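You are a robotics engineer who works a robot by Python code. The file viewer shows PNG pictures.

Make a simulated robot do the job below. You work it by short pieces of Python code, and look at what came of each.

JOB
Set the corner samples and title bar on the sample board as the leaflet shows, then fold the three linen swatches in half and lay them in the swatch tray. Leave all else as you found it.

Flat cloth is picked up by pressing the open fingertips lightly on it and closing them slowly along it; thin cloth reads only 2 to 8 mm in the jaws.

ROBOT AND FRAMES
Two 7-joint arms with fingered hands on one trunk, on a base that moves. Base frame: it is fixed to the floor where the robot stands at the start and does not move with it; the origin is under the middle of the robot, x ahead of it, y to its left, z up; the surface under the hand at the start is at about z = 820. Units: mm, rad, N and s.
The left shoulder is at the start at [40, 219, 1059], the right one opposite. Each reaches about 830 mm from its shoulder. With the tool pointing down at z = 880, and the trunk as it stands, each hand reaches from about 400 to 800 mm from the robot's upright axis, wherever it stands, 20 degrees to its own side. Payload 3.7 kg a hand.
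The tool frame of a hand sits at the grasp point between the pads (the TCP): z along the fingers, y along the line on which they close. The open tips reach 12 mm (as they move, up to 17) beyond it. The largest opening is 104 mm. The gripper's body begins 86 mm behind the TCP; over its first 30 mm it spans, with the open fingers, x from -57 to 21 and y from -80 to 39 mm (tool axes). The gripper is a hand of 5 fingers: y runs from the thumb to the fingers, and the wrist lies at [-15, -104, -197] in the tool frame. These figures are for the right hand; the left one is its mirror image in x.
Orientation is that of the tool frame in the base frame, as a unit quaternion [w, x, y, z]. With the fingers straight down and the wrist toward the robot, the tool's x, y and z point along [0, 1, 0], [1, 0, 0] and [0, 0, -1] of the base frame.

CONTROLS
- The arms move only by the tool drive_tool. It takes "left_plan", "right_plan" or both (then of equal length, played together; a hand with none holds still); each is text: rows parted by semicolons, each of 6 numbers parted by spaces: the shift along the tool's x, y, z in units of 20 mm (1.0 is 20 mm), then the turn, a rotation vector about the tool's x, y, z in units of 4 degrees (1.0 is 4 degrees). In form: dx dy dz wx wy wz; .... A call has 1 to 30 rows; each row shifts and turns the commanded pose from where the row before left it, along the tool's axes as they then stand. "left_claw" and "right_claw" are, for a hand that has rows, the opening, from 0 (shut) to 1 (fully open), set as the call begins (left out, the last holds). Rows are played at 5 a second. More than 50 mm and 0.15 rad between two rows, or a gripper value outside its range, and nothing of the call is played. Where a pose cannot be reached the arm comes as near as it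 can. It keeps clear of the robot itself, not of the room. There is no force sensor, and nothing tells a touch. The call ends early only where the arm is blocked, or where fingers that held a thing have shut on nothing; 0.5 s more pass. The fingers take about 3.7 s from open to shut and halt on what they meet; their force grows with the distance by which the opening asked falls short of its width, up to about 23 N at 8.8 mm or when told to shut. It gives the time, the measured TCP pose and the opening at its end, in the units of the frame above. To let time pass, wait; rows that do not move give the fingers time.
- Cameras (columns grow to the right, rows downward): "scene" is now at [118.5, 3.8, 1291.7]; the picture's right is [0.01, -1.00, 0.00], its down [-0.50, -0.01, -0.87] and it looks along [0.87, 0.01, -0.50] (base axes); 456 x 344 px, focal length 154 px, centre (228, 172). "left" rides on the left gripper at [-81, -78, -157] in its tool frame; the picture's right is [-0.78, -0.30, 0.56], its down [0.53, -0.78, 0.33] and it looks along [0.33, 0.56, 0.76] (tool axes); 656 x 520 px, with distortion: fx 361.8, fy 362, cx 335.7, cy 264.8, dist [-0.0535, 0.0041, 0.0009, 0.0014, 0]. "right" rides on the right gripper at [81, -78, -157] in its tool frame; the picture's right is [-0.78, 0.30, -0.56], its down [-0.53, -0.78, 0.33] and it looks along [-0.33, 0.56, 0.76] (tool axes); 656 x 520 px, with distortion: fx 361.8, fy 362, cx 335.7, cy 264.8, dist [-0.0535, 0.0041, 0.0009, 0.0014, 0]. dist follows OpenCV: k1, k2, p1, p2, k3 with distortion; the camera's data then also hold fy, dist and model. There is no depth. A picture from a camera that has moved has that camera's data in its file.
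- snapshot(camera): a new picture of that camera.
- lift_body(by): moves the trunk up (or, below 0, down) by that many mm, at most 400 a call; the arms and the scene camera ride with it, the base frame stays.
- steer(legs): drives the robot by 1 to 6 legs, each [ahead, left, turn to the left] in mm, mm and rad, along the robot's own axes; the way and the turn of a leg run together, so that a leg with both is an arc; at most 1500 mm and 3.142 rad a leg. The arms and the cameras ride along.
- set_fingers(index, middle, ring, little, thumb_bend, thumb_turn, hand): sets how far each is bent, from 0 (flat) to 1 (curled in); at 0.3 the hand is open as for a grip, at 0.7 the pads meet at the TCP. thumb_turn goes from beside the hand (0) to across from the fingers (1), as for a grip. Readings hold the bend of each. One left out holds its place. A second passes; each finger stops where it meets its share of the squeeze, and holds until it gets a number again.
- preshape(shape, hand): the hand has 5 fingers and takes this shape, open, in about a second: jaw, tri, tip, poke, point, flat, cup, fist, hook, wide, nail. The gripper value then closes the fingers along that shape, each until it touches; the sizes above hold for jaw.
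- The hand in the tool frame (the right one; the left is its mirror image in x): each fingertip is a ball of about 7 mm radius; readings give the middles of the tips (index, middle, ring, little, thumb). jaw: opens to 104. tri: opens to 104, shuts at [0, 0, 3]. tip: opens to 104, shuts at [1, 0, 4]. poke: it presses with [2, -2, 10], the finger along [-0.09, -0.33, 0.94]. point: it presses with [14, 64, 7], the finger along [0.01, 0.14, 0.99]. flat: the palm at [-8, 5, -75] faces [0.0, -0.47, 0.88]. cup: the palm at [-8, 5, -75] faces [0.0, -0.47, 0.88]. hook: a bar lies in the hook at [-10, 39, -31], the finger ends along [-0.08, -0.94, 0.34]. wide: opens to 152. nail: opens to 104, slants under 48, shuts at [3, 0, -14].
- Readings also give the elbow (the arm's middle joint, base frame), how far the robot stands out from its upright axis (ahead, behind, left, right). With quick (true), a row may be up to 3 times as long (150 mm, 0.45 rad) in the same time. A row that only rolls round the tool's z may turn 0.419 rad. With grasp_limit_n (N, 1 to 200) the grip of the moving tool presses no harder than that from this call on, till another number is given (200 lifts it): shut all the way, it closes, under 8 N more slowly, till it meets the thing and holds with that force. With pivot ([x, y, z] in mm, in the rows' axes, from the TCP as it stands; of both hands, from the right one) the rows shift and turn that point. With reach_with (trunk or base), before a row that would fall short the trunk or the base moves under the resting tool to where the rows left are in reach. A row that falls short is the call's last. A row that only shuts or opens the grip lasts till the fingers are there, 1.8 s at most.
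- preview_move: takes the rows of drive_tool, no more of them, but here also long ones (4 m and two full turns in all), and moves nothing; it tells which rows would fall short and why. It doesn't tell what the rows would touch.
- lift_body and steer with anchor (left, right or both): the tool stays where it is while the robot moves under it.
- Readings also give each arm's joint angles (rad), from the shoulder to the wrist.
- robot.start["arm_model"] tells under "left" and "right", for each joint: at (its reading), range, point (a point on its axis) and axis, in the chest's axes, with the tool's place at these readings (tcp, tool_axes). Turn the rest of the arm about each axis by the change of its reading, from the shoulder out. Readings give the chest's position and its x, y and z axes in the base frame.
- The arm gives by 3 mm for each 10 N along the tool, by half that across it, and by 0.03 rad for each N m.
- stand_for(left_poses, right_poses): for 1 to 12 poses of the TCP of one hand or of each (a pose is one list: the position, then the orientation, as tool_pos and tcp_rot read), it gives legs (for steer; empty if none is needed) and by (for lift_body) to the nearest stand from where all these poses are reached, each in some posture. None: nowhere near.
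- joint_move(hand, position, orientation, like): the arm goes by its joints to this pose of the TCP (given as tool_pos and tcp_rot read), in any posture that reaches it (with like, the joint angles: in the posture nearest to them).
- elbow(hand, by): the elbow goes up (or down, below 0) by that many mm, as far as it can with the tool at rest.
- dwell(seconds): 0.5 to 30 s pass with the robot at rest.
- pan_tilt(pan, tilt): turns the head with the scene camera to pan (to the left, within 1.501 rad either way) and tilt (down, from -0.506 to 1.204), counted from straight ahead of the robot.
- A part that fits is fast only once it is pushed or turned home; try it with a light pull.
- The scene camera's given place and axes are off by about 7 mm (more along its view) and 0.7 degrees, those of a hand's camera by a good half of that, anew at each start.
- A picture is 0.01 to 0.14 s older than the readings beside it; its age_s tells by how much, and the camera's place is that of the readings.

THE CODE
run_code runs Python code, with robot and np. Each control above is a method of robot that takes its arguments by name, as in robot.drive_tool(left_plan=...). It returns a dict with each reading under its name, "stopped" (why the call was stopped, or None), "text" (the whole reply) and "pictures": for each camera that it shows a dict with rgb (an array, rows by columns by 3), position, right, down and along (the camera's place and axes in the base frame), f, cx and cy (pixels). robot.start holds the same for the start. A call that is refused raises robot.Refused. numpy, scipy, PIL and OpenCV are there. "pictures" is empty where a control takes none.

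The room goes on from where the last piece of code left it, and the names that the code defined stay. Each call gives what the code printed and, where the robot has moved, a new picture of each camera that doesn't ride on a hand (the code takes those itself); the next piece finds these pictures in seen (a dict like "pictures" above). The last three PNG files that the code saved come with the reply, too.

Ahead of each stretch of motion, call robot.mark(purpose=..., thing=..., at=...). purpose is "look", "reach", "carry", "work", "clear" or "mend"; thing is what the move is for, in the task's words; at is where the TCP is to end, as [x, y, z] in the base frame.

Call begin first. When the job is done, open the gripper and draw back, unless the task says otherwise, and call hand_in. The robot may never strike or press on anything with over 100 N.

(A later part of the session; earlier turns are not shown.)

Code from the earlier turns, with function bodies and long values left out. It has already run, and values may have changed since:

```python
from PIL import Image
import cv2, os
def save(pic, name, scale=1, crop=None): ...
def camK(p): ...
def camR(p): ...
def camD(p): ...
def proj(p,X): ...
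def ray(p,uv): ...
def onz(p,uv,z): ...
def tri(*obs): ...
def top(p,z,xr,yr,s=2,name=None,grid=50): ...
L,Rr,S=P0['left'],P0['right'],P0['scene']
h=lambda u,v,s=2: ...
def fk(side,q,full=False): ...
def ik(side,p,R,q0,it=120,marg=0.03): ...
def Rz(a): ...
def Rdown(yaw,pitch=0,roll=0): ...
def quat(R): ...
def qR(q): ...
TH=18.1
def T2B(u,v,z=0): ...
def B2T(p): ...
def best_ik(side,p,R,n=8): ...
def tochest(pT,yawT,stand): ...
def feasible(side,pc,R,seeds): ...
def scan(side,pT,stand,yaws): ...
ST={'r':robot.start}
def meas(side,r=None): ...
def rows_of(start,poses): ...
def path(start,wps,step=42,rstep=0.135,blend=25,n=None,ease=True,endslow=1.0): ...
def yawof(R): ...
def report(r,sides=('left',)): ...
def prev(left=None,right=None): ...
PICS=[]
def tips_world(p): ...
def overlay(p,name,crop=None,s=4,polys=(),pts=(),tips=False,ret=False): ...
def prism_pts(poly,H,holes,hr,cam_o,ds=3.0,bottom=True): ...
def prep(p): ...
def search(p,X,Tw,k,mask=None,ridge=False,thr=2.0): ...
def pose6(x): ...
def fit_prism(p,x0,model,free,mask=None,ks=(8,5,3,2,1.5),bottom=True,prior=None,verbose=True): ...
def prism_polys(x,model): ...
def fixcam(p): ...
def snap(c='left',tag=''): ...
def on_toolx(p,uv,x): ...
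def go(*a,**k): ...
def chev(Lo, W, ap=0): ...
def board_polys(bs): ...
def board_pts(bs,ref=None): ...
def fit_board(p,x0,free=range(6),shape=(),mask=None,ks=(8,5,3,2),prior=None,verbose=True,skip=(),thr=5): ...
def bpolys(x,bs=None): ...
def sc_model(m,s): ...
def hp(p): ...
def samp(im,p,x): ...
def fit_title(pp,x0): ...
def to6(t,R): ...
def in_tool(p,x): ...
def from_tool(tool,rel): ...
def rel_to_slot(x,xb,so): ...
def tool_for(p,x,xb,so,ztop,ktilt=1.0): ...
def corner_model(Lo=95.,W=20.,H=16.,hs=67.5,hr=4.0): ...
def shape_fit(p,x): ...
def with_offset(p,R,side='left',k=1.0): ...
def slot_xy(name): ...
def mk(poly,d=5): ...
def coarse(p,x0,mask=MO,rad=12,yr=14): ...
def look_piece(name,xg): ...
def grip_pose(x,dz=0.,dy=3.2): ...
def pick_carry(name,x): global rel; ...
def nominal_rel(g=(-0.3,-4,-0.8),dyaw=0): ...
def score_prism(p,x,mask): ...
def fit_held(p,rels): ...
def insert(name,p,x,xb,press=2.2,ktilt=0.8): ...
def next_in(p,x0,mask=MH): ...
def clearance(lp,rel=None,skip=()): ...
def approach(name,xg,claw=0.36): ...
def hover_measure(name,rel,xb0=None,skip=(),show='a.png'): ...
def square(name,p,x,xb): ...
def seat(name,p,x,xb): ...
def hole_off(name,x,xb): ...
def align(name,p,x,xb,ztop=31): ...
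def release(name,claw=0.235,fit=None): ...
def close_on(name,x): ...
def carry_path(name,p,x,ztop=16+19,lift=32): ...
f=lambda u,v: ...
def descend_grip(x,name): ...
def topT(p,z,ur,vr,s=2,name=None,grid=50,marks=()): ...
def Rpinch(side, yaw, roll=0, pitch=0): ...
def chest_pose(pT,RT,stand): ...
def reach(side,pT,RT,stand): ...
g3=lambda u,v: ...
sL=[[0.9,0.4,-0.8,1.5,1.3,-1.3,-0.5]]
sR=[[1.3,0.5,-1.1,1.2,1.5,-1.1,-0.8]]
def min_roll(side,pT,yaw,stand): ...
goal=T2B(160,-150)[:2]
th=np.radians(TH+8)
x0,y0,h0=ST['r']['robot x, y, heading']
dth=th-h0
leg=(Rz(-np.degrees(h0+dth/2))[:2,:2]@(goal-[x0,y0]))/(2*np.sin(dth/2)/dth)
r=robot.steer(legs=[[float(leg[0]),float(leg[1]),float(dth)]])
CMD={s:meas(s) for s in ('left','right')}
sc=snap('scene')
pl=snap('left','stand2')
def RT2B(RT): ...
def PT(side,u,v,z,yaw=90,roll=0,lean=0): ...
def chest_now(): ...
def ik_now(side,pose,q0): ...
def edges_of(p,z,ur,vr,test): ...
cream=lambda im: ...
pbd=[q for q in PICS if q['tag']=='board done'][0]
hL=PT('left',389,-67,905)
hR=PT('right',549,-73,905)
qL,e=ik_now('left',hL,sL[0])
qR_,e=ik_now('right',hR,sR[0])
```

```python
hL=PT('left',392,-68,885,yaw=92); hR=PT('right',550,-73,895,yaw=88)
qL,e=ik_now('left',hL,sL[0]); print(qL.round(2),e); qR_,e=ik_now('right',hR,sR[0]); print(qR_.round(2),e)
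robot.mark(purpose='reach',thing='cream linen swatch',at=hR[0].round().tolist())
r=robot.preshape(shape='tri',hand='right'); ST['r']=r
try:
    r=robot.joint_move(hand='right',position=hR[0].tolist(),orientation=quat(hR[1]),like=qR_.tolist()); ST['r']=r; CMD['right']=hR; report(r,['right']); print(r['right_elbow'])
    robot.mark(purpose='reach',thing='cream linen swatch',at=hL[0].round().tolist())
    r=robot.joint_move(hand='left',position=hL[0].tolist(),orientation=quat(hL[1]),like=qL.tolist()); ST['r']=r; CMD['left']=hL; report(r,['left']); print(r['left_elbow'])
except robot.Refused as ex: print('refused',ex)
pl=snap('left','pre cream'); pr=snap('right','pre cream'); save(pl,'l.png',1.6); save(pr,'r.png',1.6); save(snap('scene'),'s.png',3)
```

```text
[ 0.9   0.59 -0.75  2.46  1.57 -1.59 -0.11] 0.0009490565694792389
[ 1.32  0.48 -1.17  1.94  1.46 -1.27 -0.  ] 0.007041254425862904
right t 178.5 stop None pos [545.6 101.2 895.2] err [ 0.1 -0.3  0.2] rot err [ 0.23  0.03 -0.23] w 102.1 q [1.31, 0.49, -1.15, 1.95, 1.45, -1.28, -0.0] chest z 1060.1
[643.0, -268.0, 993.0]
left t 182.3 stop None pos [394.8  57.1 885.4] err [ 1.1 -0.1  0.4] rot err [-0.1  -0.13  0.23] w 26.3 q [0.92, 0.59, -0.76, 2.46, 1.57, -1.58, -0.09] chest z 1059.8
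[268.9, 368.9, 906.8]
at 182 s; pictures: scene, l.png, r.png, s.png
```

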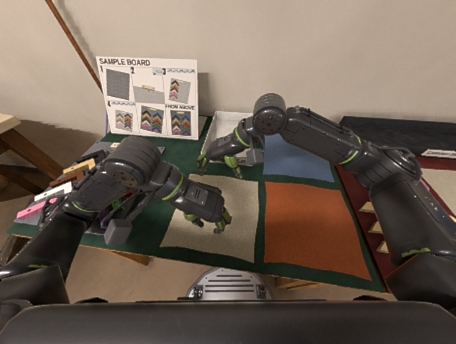

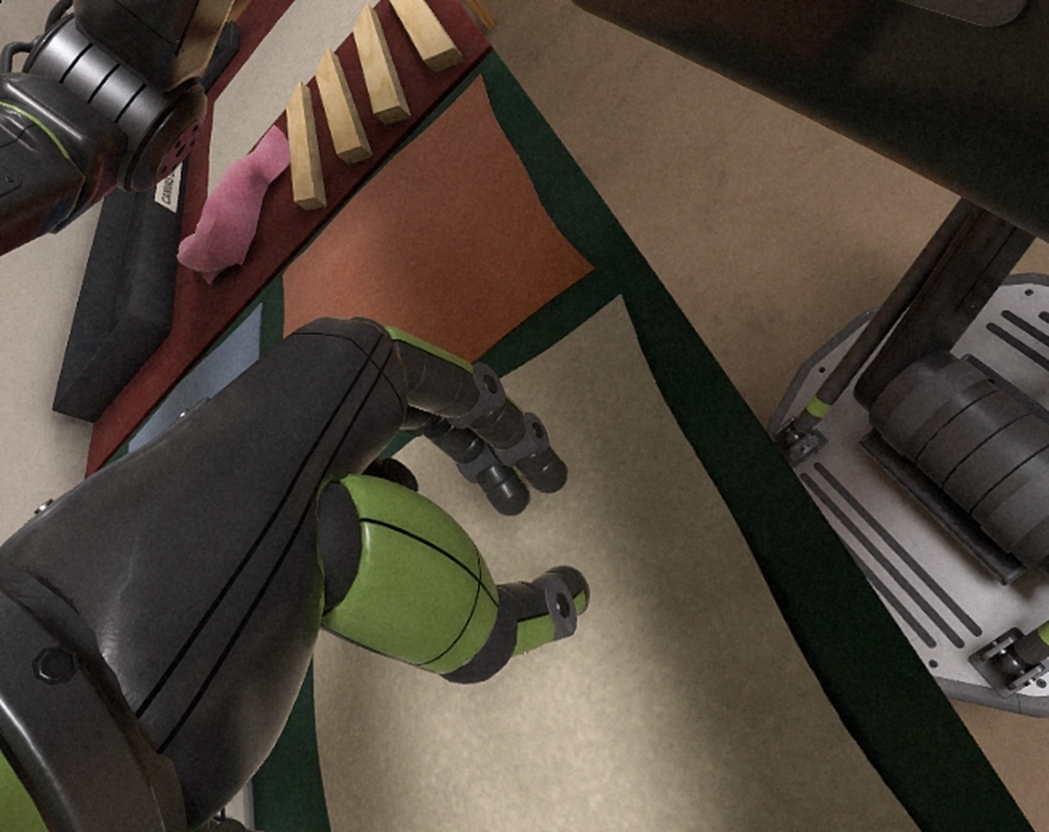

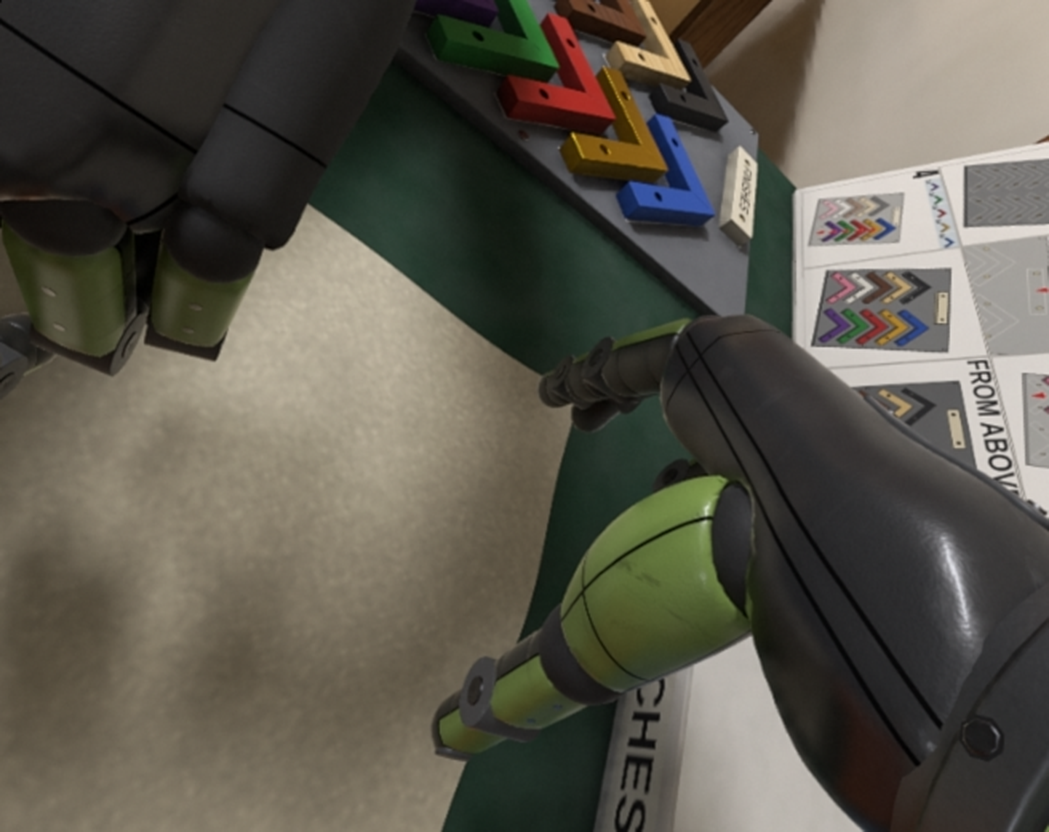

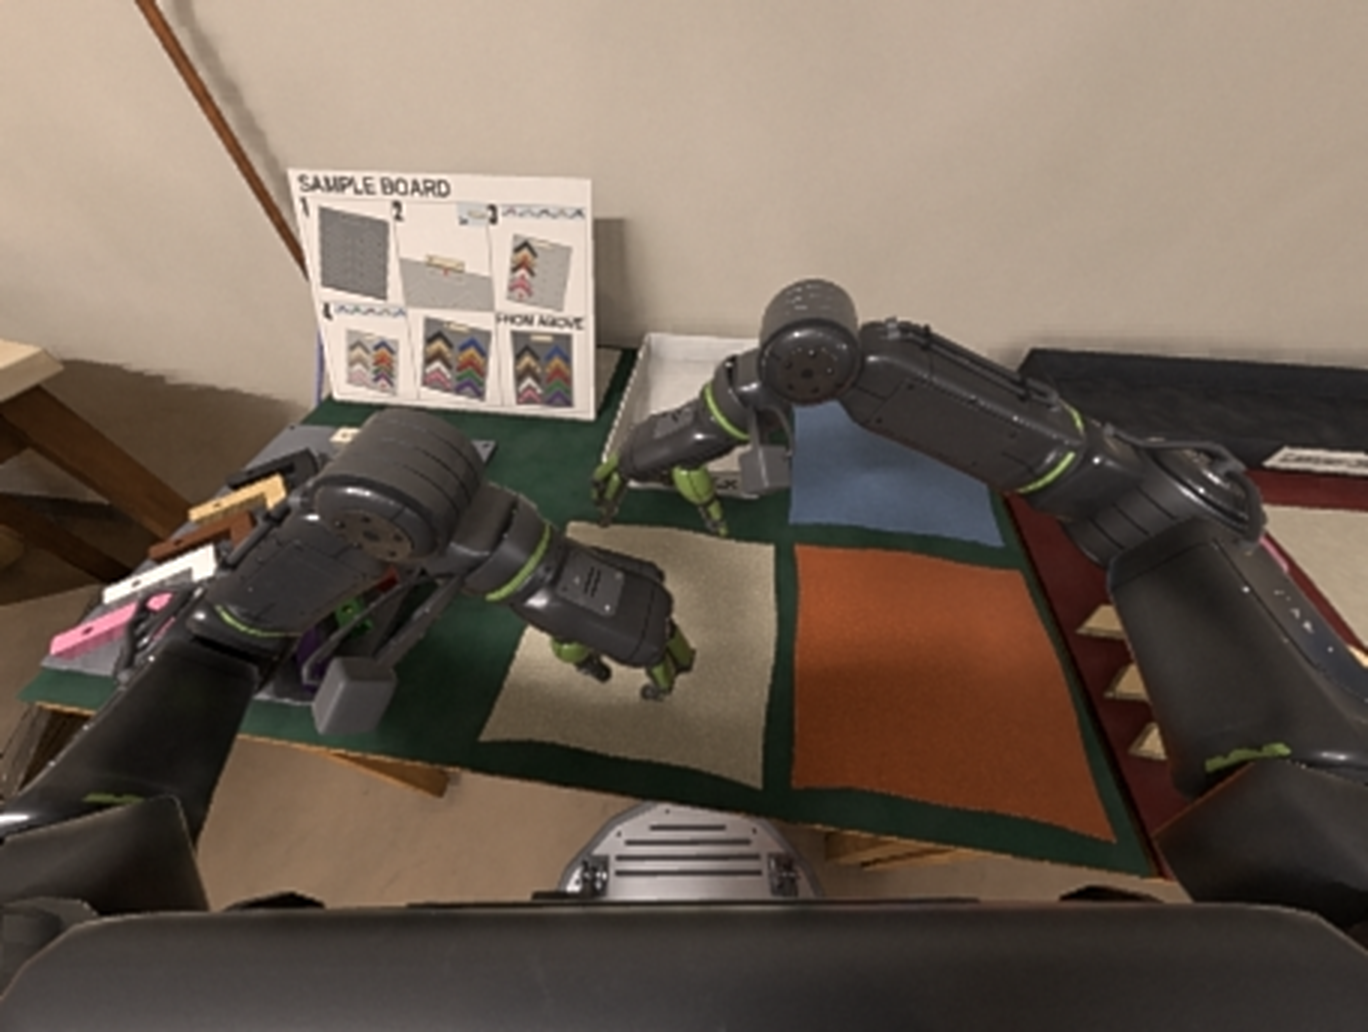

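```python
robot.mark(purpose='clear',thing='sample board',at=hL[0].round().tolist())
r=robot.elbow(hand='left',by=110); ST['r']=r; report(r,['left']); print(r['left_elbow'],B2T(r['left_elbow']).round())
sc2=snap('scene'); save(sc2,'s.png',6,(0,130,190,260)); save(sc,'s0.png',6,(0,130,190,260))
pr=snap('right','pre cream'); overlay(pr,'r.png',(230,0,500,200),4.5,polys=bpolys(np.array([331,396,848,18.1,0,0])))
```

```text
left t 183.5 stop None pos [393.8  57.5 884.6] err [ 0.1  0.3 -0.4] rot err [ 0.1   0.13 -0.12] w 26.3 q [1.35, 0.81, -1.24, 2.46, 1.69, -1.16, -0.12] chest z 1059.8
[251.0, 415.8, 1016.9] [ 368.  317. 1017.]
at 183 s; pictures: scene, s.png, s0.png, r.png
```

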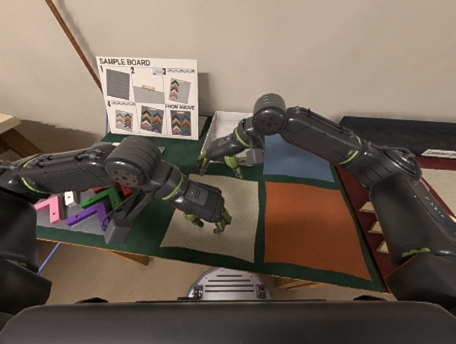

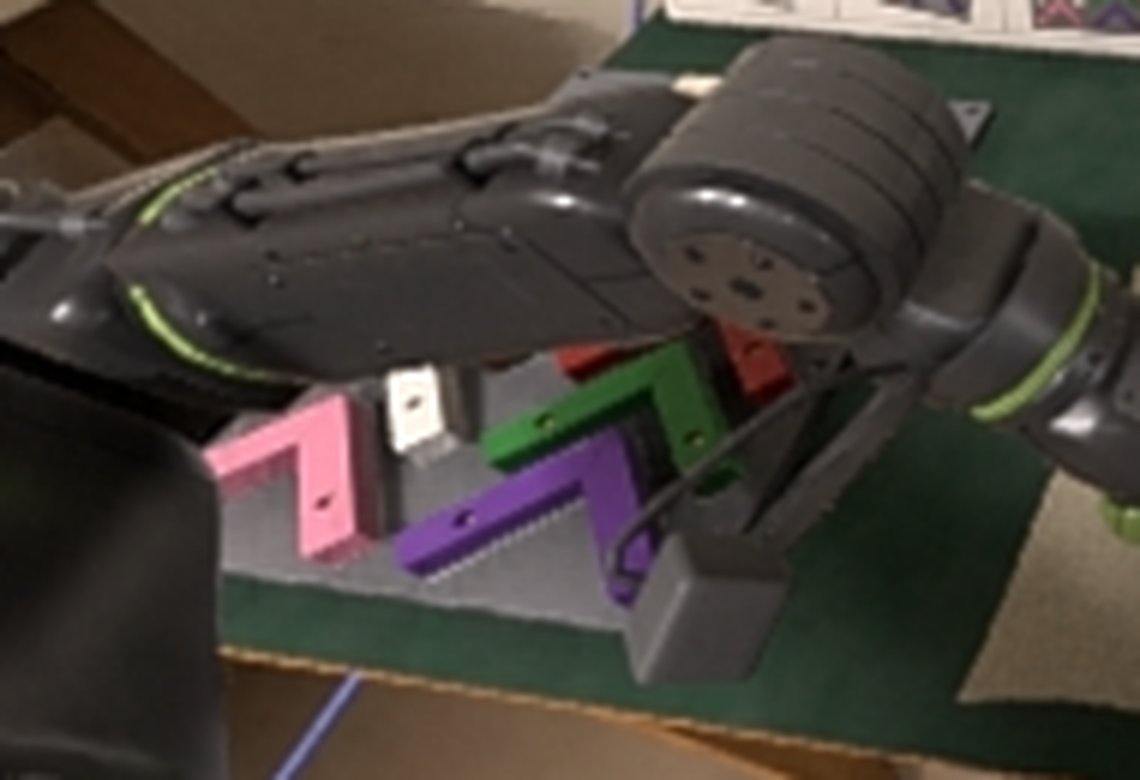

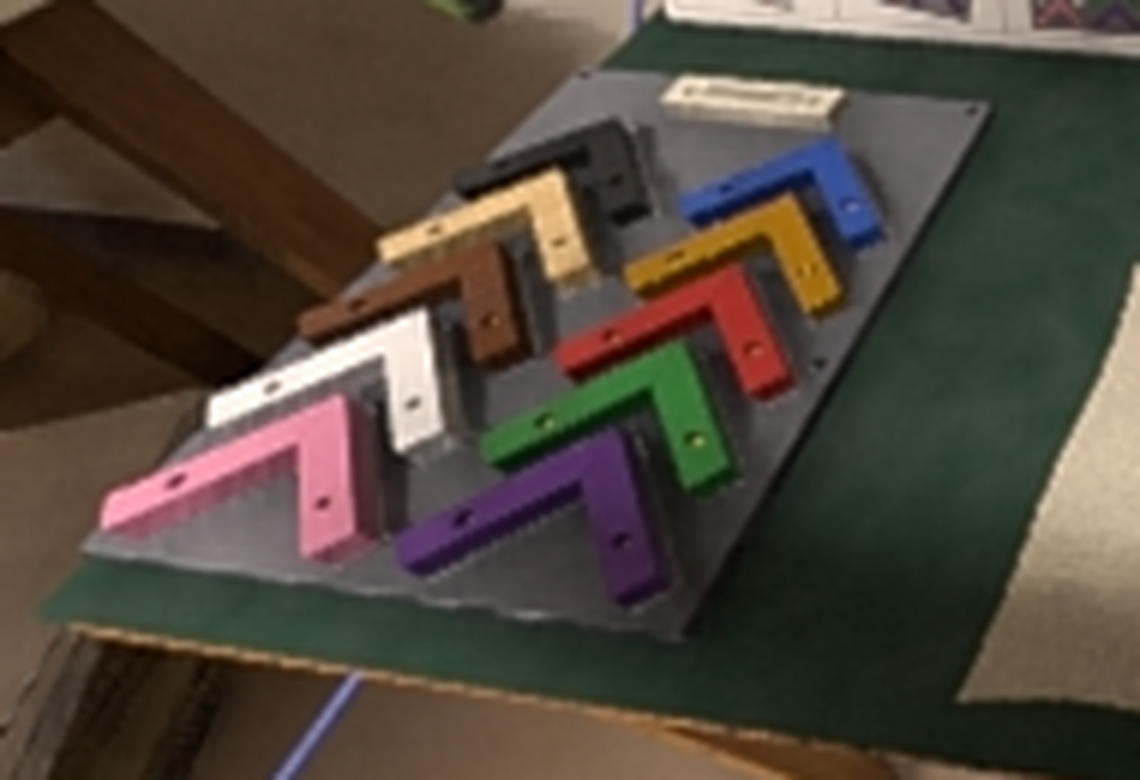

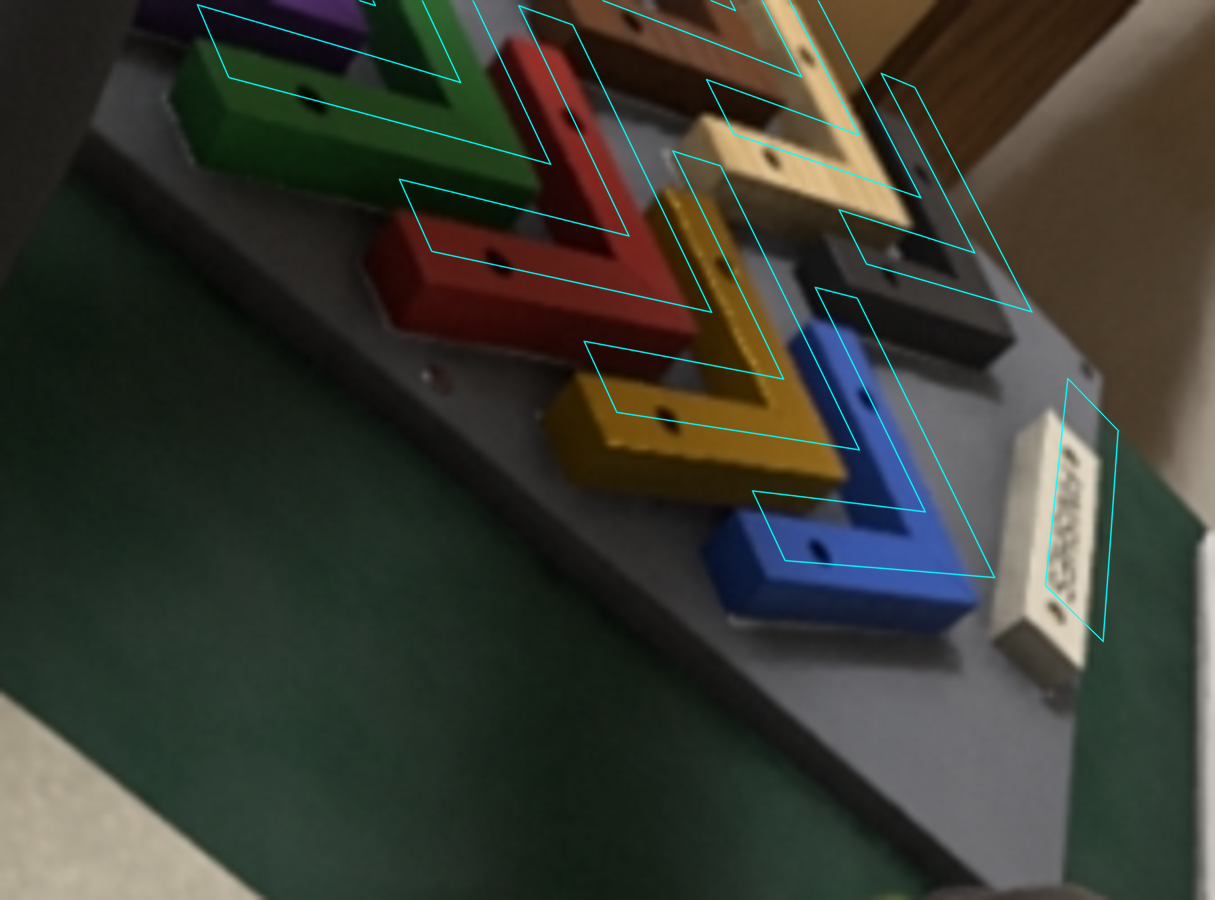

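```python
pl=snap('left','pre cream')
overlay(pr,'a.png',(250,200,450,490),4,tips=True)
a=topT(pl,820,(300,640),(-240,100),2); b=topT(pr,820,(300,640),(-240,100),2); c_=topT(pbd,820,(300,640),(-240,100),2); d=topT(Rr,820,(300,640),(-240,100),2)
Image.fromarray(np.vstack([np.hstack([a,b]),np.hstack([c_,d])])).save('b.png')
```

```text
at 183 s; pictures: a.png, b.png
```

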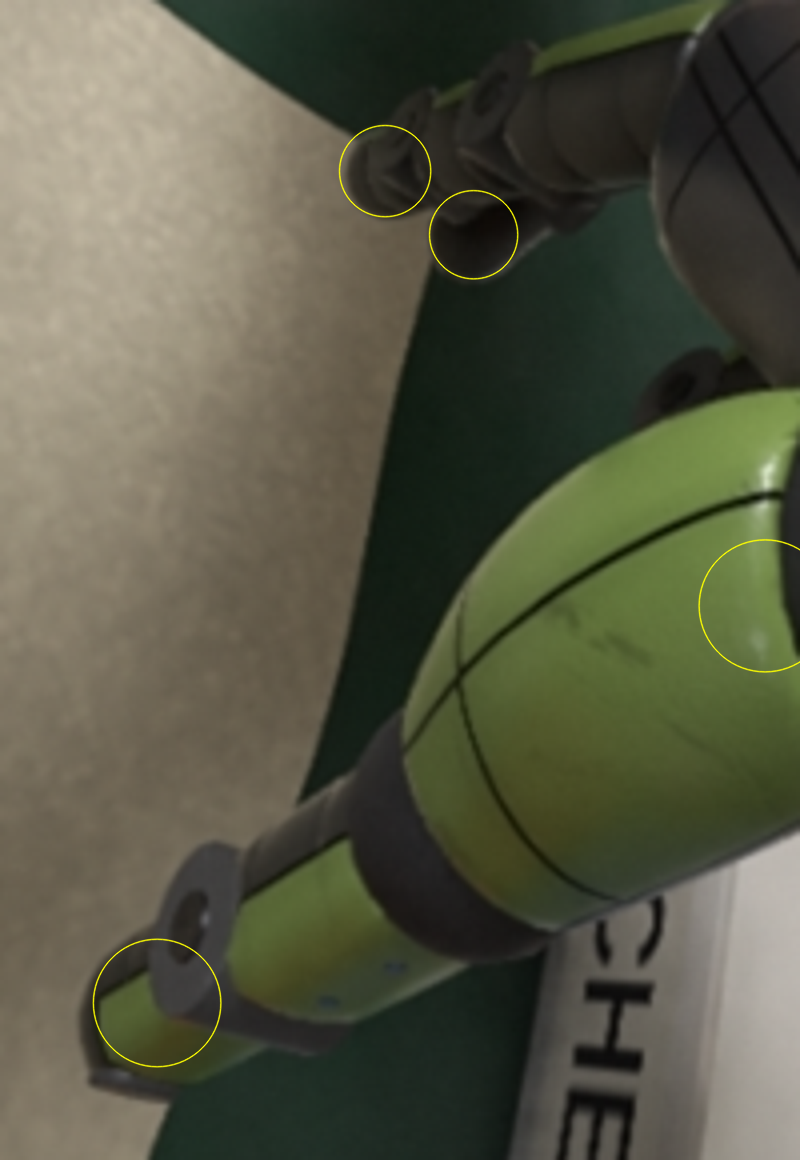

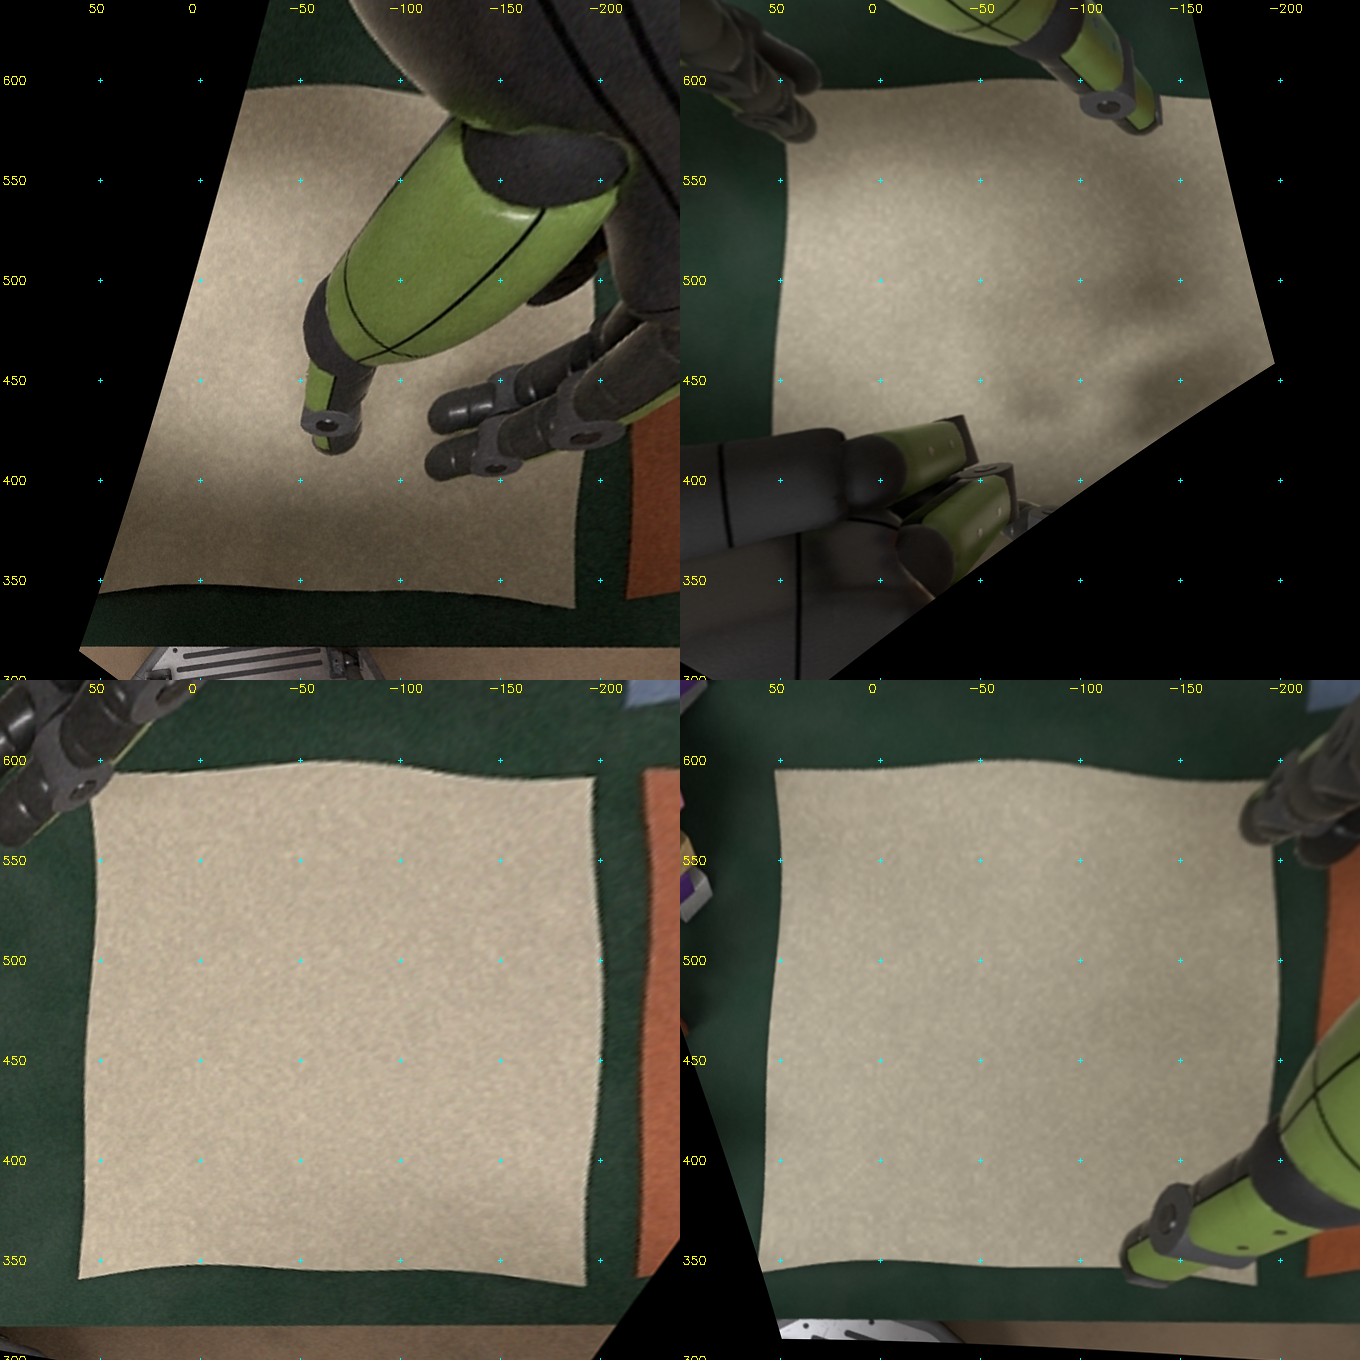

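```python
def both(wl,wr,n=None,step=42,rstep=0.135,blend=25):
    a=path(CMD['left'],wl,step,rstep,blend,n); b=path(CMD['right'],wr,step,rstep,blend,n); n=max(len(a),len(b))
    return dict(left=path(CMD['left'],wl,step,rstep,blend,n),right=path(CMD['right'],wr,step,rstep,blend,n))
def elbows(r): print('elbows T',B2T(r['left_elbow']).round(),B2T(r['right_elbow']).round())
def tipsr(r):
    for s in ('left','right'): print(s,r[s+'_gripper_width'],[r[s+'_fingertips'][i] for i in (0,1,4)])
gL=PT('left',392,-64.5,829.5,yaw=92); gR=PT('right',550,-77,829.5,yaw=88)
robot.mark(purpose='reach',thing='cream linen swatch',at=gL[0].round().tolist())
m=both([(gL[0]+[0,0,20],gL[1]),gL],[(gR[0]+[0,0,20],gR[1]),gR],n=10,step=12,blend=6); print(prev(**m))
r=go(**m,lc=0.48,rc=0.48,grasp_limit_n=200); elbows(r); tipsr(r)
pl=snap('left','on cream'); pr=snap('right','on cream'); save(pl,'l.png',3,(220,200,520,500)); save(pr,'r.png',3,(160,200,460,500))
```

```text
every row is in reach
left fingertips at the last pose, as now bent (base frame): [[389.0, 40.0, 826.0], [406.0, 44.0, 826.0], [415.0, 74.0, 886.0], [426.0, 79.0, 892.0], [387.0, 81.0, 827.0]]
right fingertips at the last pose, as now bent (base frame): [[522.0, 151.0, 826.0], [539.0, 157.0, 825.0], [573.0, 98.0, 885.0], [583.0, 100.0, 892.0], [563.0, 40.0, 827.0]]
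left t 185.9 stop None pos [393.   60.9 831.7] err [0.4 0.4 2.2] rot err [-0.23 -0.03 -0.23] w 49.1 q [1.21, 0.85, -1.33, 2.46, 1.52, -1.09, -0.2] chest z 1059.9
right t 185.9 stop None pos [546.8  97.  829.3] err [ 0.1 -0.7 -0.2] rot err [ 0.23  0.03 -0.23] w 49.4 q [1.18, 0.52, -1.22, 1.95, 1.34, -1.18, -0.06] chest z 1059.9
elbows T [350. 323. 986.] [ 514. -465.  957.]
left 49.1 [[-8.9, 32.7, 4.2], [8.0, 32.3, 3.9], [0.8, -32.3, 3.2]]
right 49.4 [[8.3, 31.9, 3.9], [-8.5, 32.3, 3.2], [-0.7, -33.1, 3.1]]
at 186 s; pictures: scene, l.png, r.png
```

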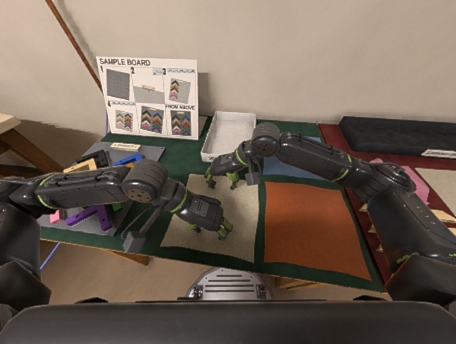

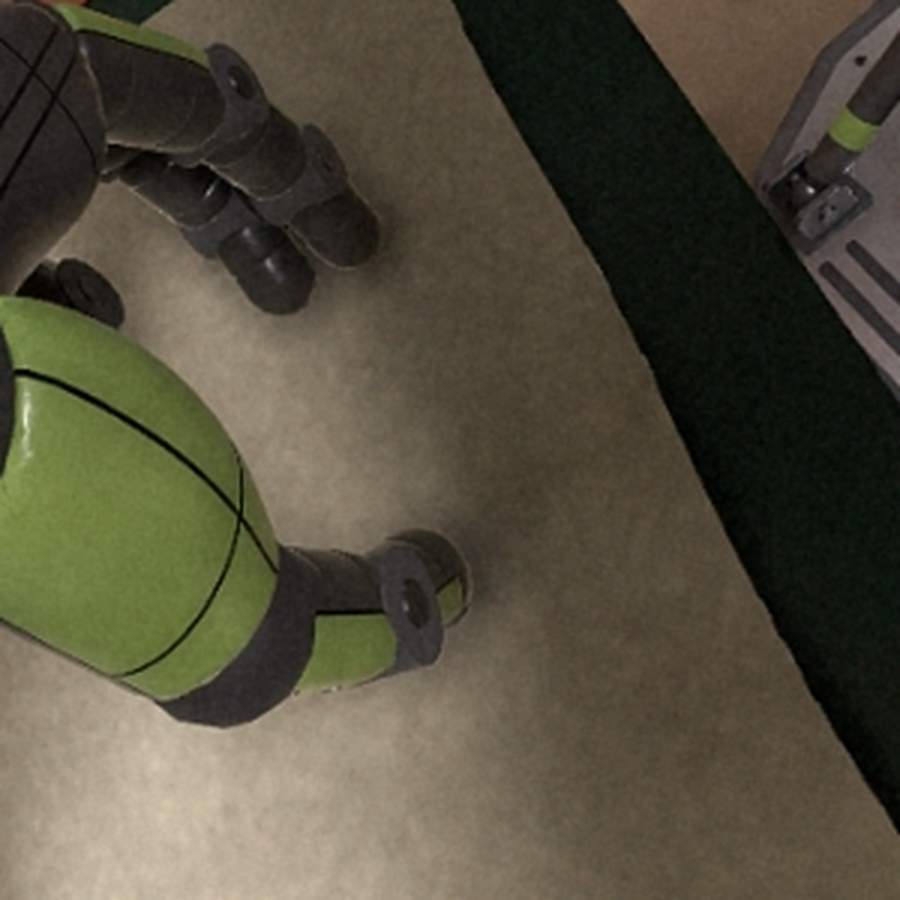

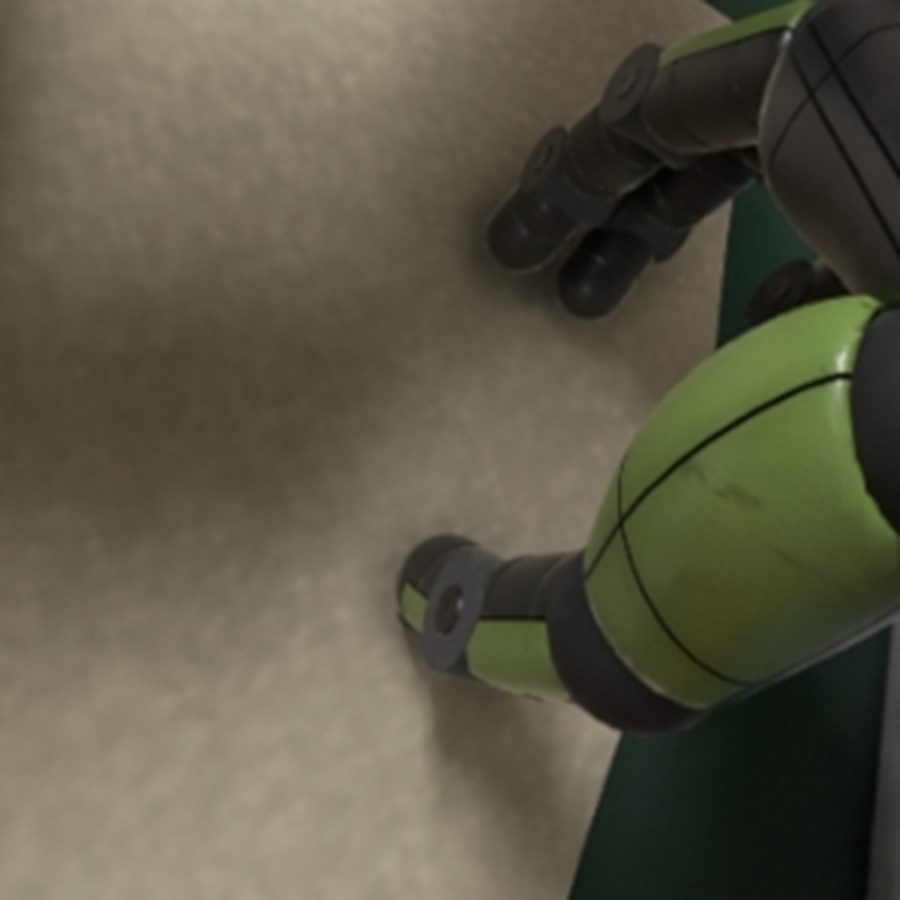

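```python
for i in range(3):
    c,Rc=CMD['right']; e=meas('right')[0][2]-c[2]
    if e>1.3: break
    r=go(right=[(c-[0,0,3.0 if e<0.5 else 1.5],Rc)])
tipsr(r); print(meas('left')[0])
```

```text
right t 186.6 stop None pos [546.4  97.3 828.9] err [-0.3 -0.4  2.4] rot err [ 0.13 -0.1  -0.23] w 49.8 q [1.18, 0.52, -1.22, 1.95, 1.34, -1.18, -0.06] chest z 1059.9
left 49.4 [[-8.9, 32.7, 4.2], [9.2, 31.8, 3.5], [-0.1, -32.4, 2.9]]
right 49.8 [[8.3, 31.9, 3.9], [-8.5, 32.3, 3.2], [-0.7, -33.0, 2.4]]
[392.6  60.8 832.1]
at 187 s; pictures: scene
```

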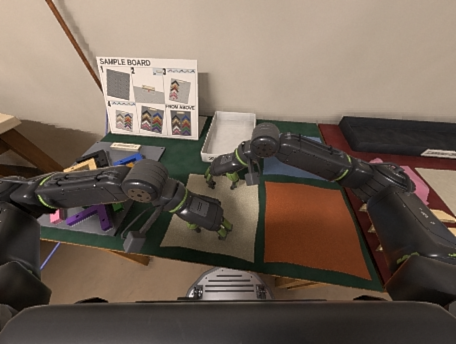

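```python
robot.mark(purpose='work',thing='cream linen swatch',at=CMD['left'][0].round().tolist())
r=go(left=[CMD['left']]*9,right=[CMD['right']]*9,lc=0,rc=0); tipsr(r)
pl=snap('left','pinch cream'); pr=snap('right','pinch cream'); save(pl,'l.png',1.6); save(pr,'r.png',1.6); save(snap('scene'),'s.png',5,(120,130,330,290))
```

```text
left t 191.0 stop None pos [394.   61.4 831. ] err [1.4 0.9 1.5] rot err [-0.1  -0.13 -0.23] w 0.0 q [1.21, 0.84, -1.33, 2.46, 1.51, -1.1, -0.2] chest z 1060.0
right t 191.0 stop None pos [547.1  97.3 827.9] err [ 0.4 -0.4  1.4] rot err [ 0.23  0.03 -0.23] w 0.0 q [1.17, 0.52, -1.22, 1.95, 1.33, -1.18, -0.06] chest z 1060.0
left 0.0 [[-10.2, -2.3, 3.3], [9.1, -1.9, 2.4], [-1.1, -12.2, 2.2]]
right 0.0 [[9.8, 0.0, 3.1], [-9.1, -6.9, 0.7], [6.0, -14.0, 1.8]]
at 191 s; pictures: scene, l.png, r.png, s.png
```

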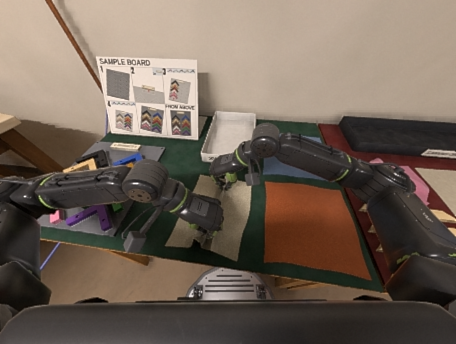

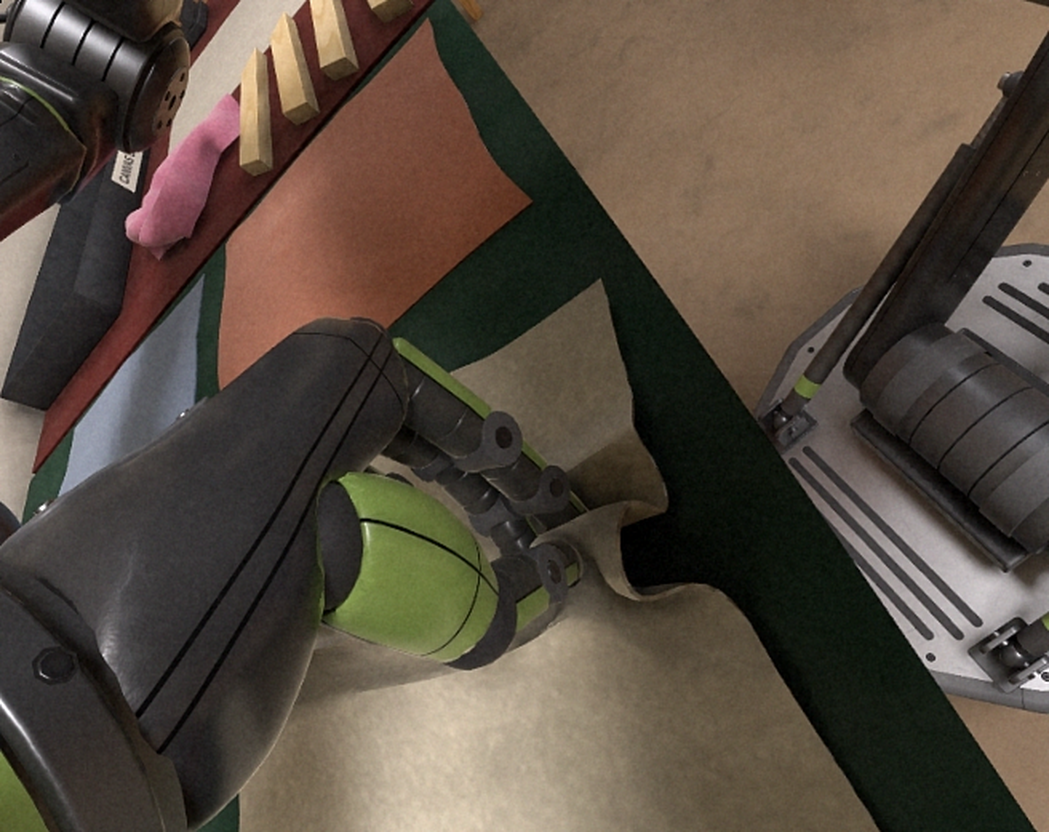

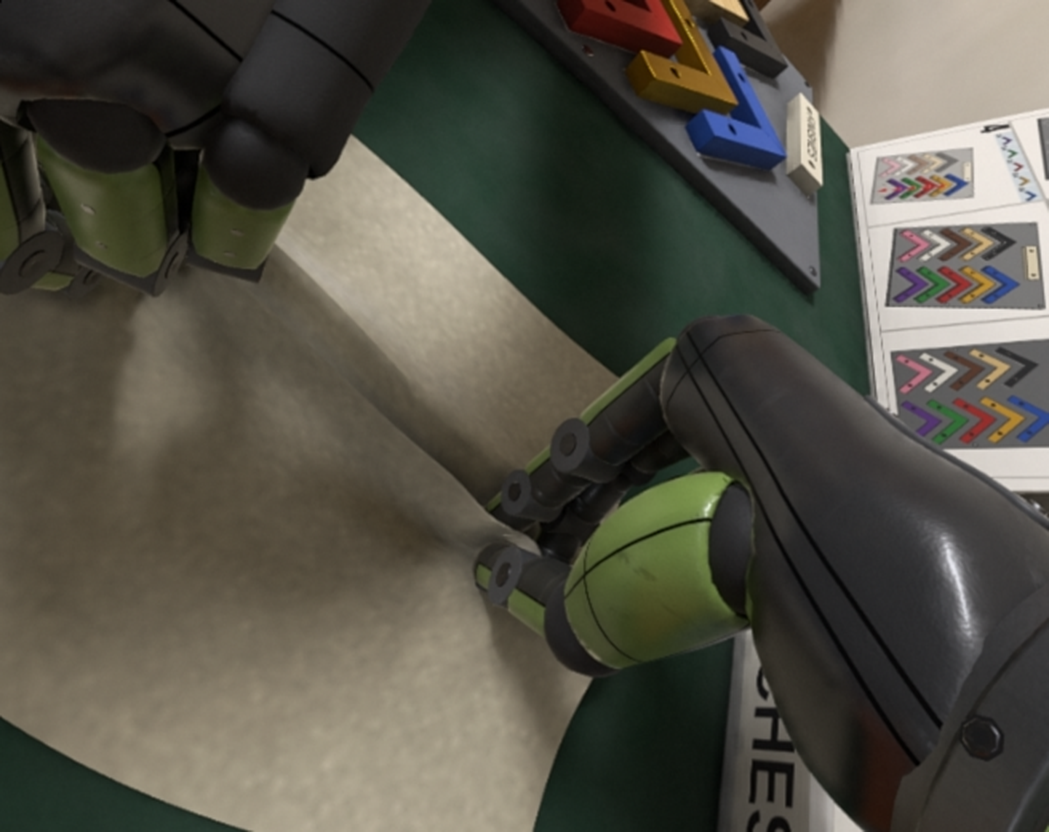

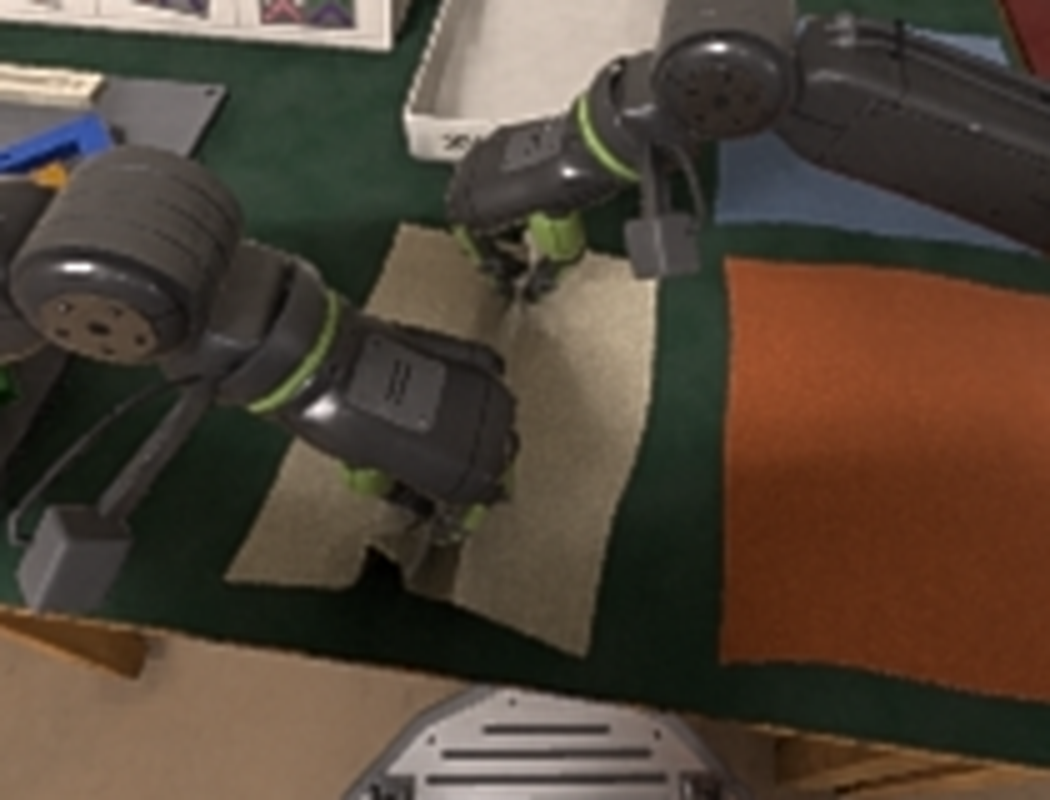

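```python
PO={'left':np.array([0,-7.,0]),'right':np.array([2,-8.5,0])}
def PP(side,u,v,z,yaw=90,roll=0,lean=0):
    p,R=PT(side,u,v,z,yaw,roll,lean); return p-R@PO[side],R
for s in ('left','right'): print(s,B2T(meas(s)[0]+meas(s)[1]@PO[s]).round(1))
wl=[PP('left',395,-64,885,91),PP('left',425,-68,960,90,3,2)]; wr=[PP('right',552,-78,882,89),PP('right',581,-72,957,90,3,2)]
m=both(wl,wr,step=20,blend=15); print(prev(**m))
robot.mark(purpose='work',thing='cream linen swatch',at=wl[-1][0].round().tolist())
r=go(**m); tipsr(r); elbows(r)
pl=snap('left','hang cream'); pr=snap('right','hang cream'); save(pl,'l.png',1.6); save(pr,'r.png',1.6); save(snap('scene'),'s.png',5,(120,90,330,270))
```

```text
left [393.9 -57.1 831. ]
right [547.9 -85.9 827.9]
every row is in reach
left fingertips at the last pose, as now bent (base frame): [[417.0, 60.0, 957.0], [435.0, 66.0, 958.0], [446.0, 74.0, 1026.0], [456.0, 79.0, 1032.0], [423.0, 72.0, 958.0]]
right fingertips at the last pose, as now bent (base frame): [[564.0, 118.0, 954.0], [585.0, 117.0, 956.0], [596.0, 121.0, 1024.0], [608.0, 123.0, 1030.0], [573.0, 105.0, 954.0]]
left t 193.2 stop None pos [427.7  61.3 960.2] err [ 0.4  0.6 -0. ] rot err [-0.15  0.28  0.14] w 0.0 q [1.5, 0.75, -1.1, 2.33, 1.86, -1.23, -0.11] chest z 1060.5
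right t 193.2 stop None pos [574.4 120.6 957.4] err [ 0.5 -0.2 -0. ] rot err [0.02 0.36 0.05] w 0.0 q [1.41, 0.42, -1.06, 1.8, 1.55, -1.35, -0.12] chest z 1060.5
left 0.0 [[-11.0, -0.6, 2.9], [9.1, -2.9, 3.4], [-1.9, -11.7, 2.0]]
right 0.0 [[9.8, 0.0, 3.1], [-9.1, -6.9, 0.7], [6.0, -14.0, 1.8]]
elbows T [ 385.  308. 1053.] [ 538. -435. 1023.]
at 194 s; pictures: scene, l.png, r.png, s.png
```

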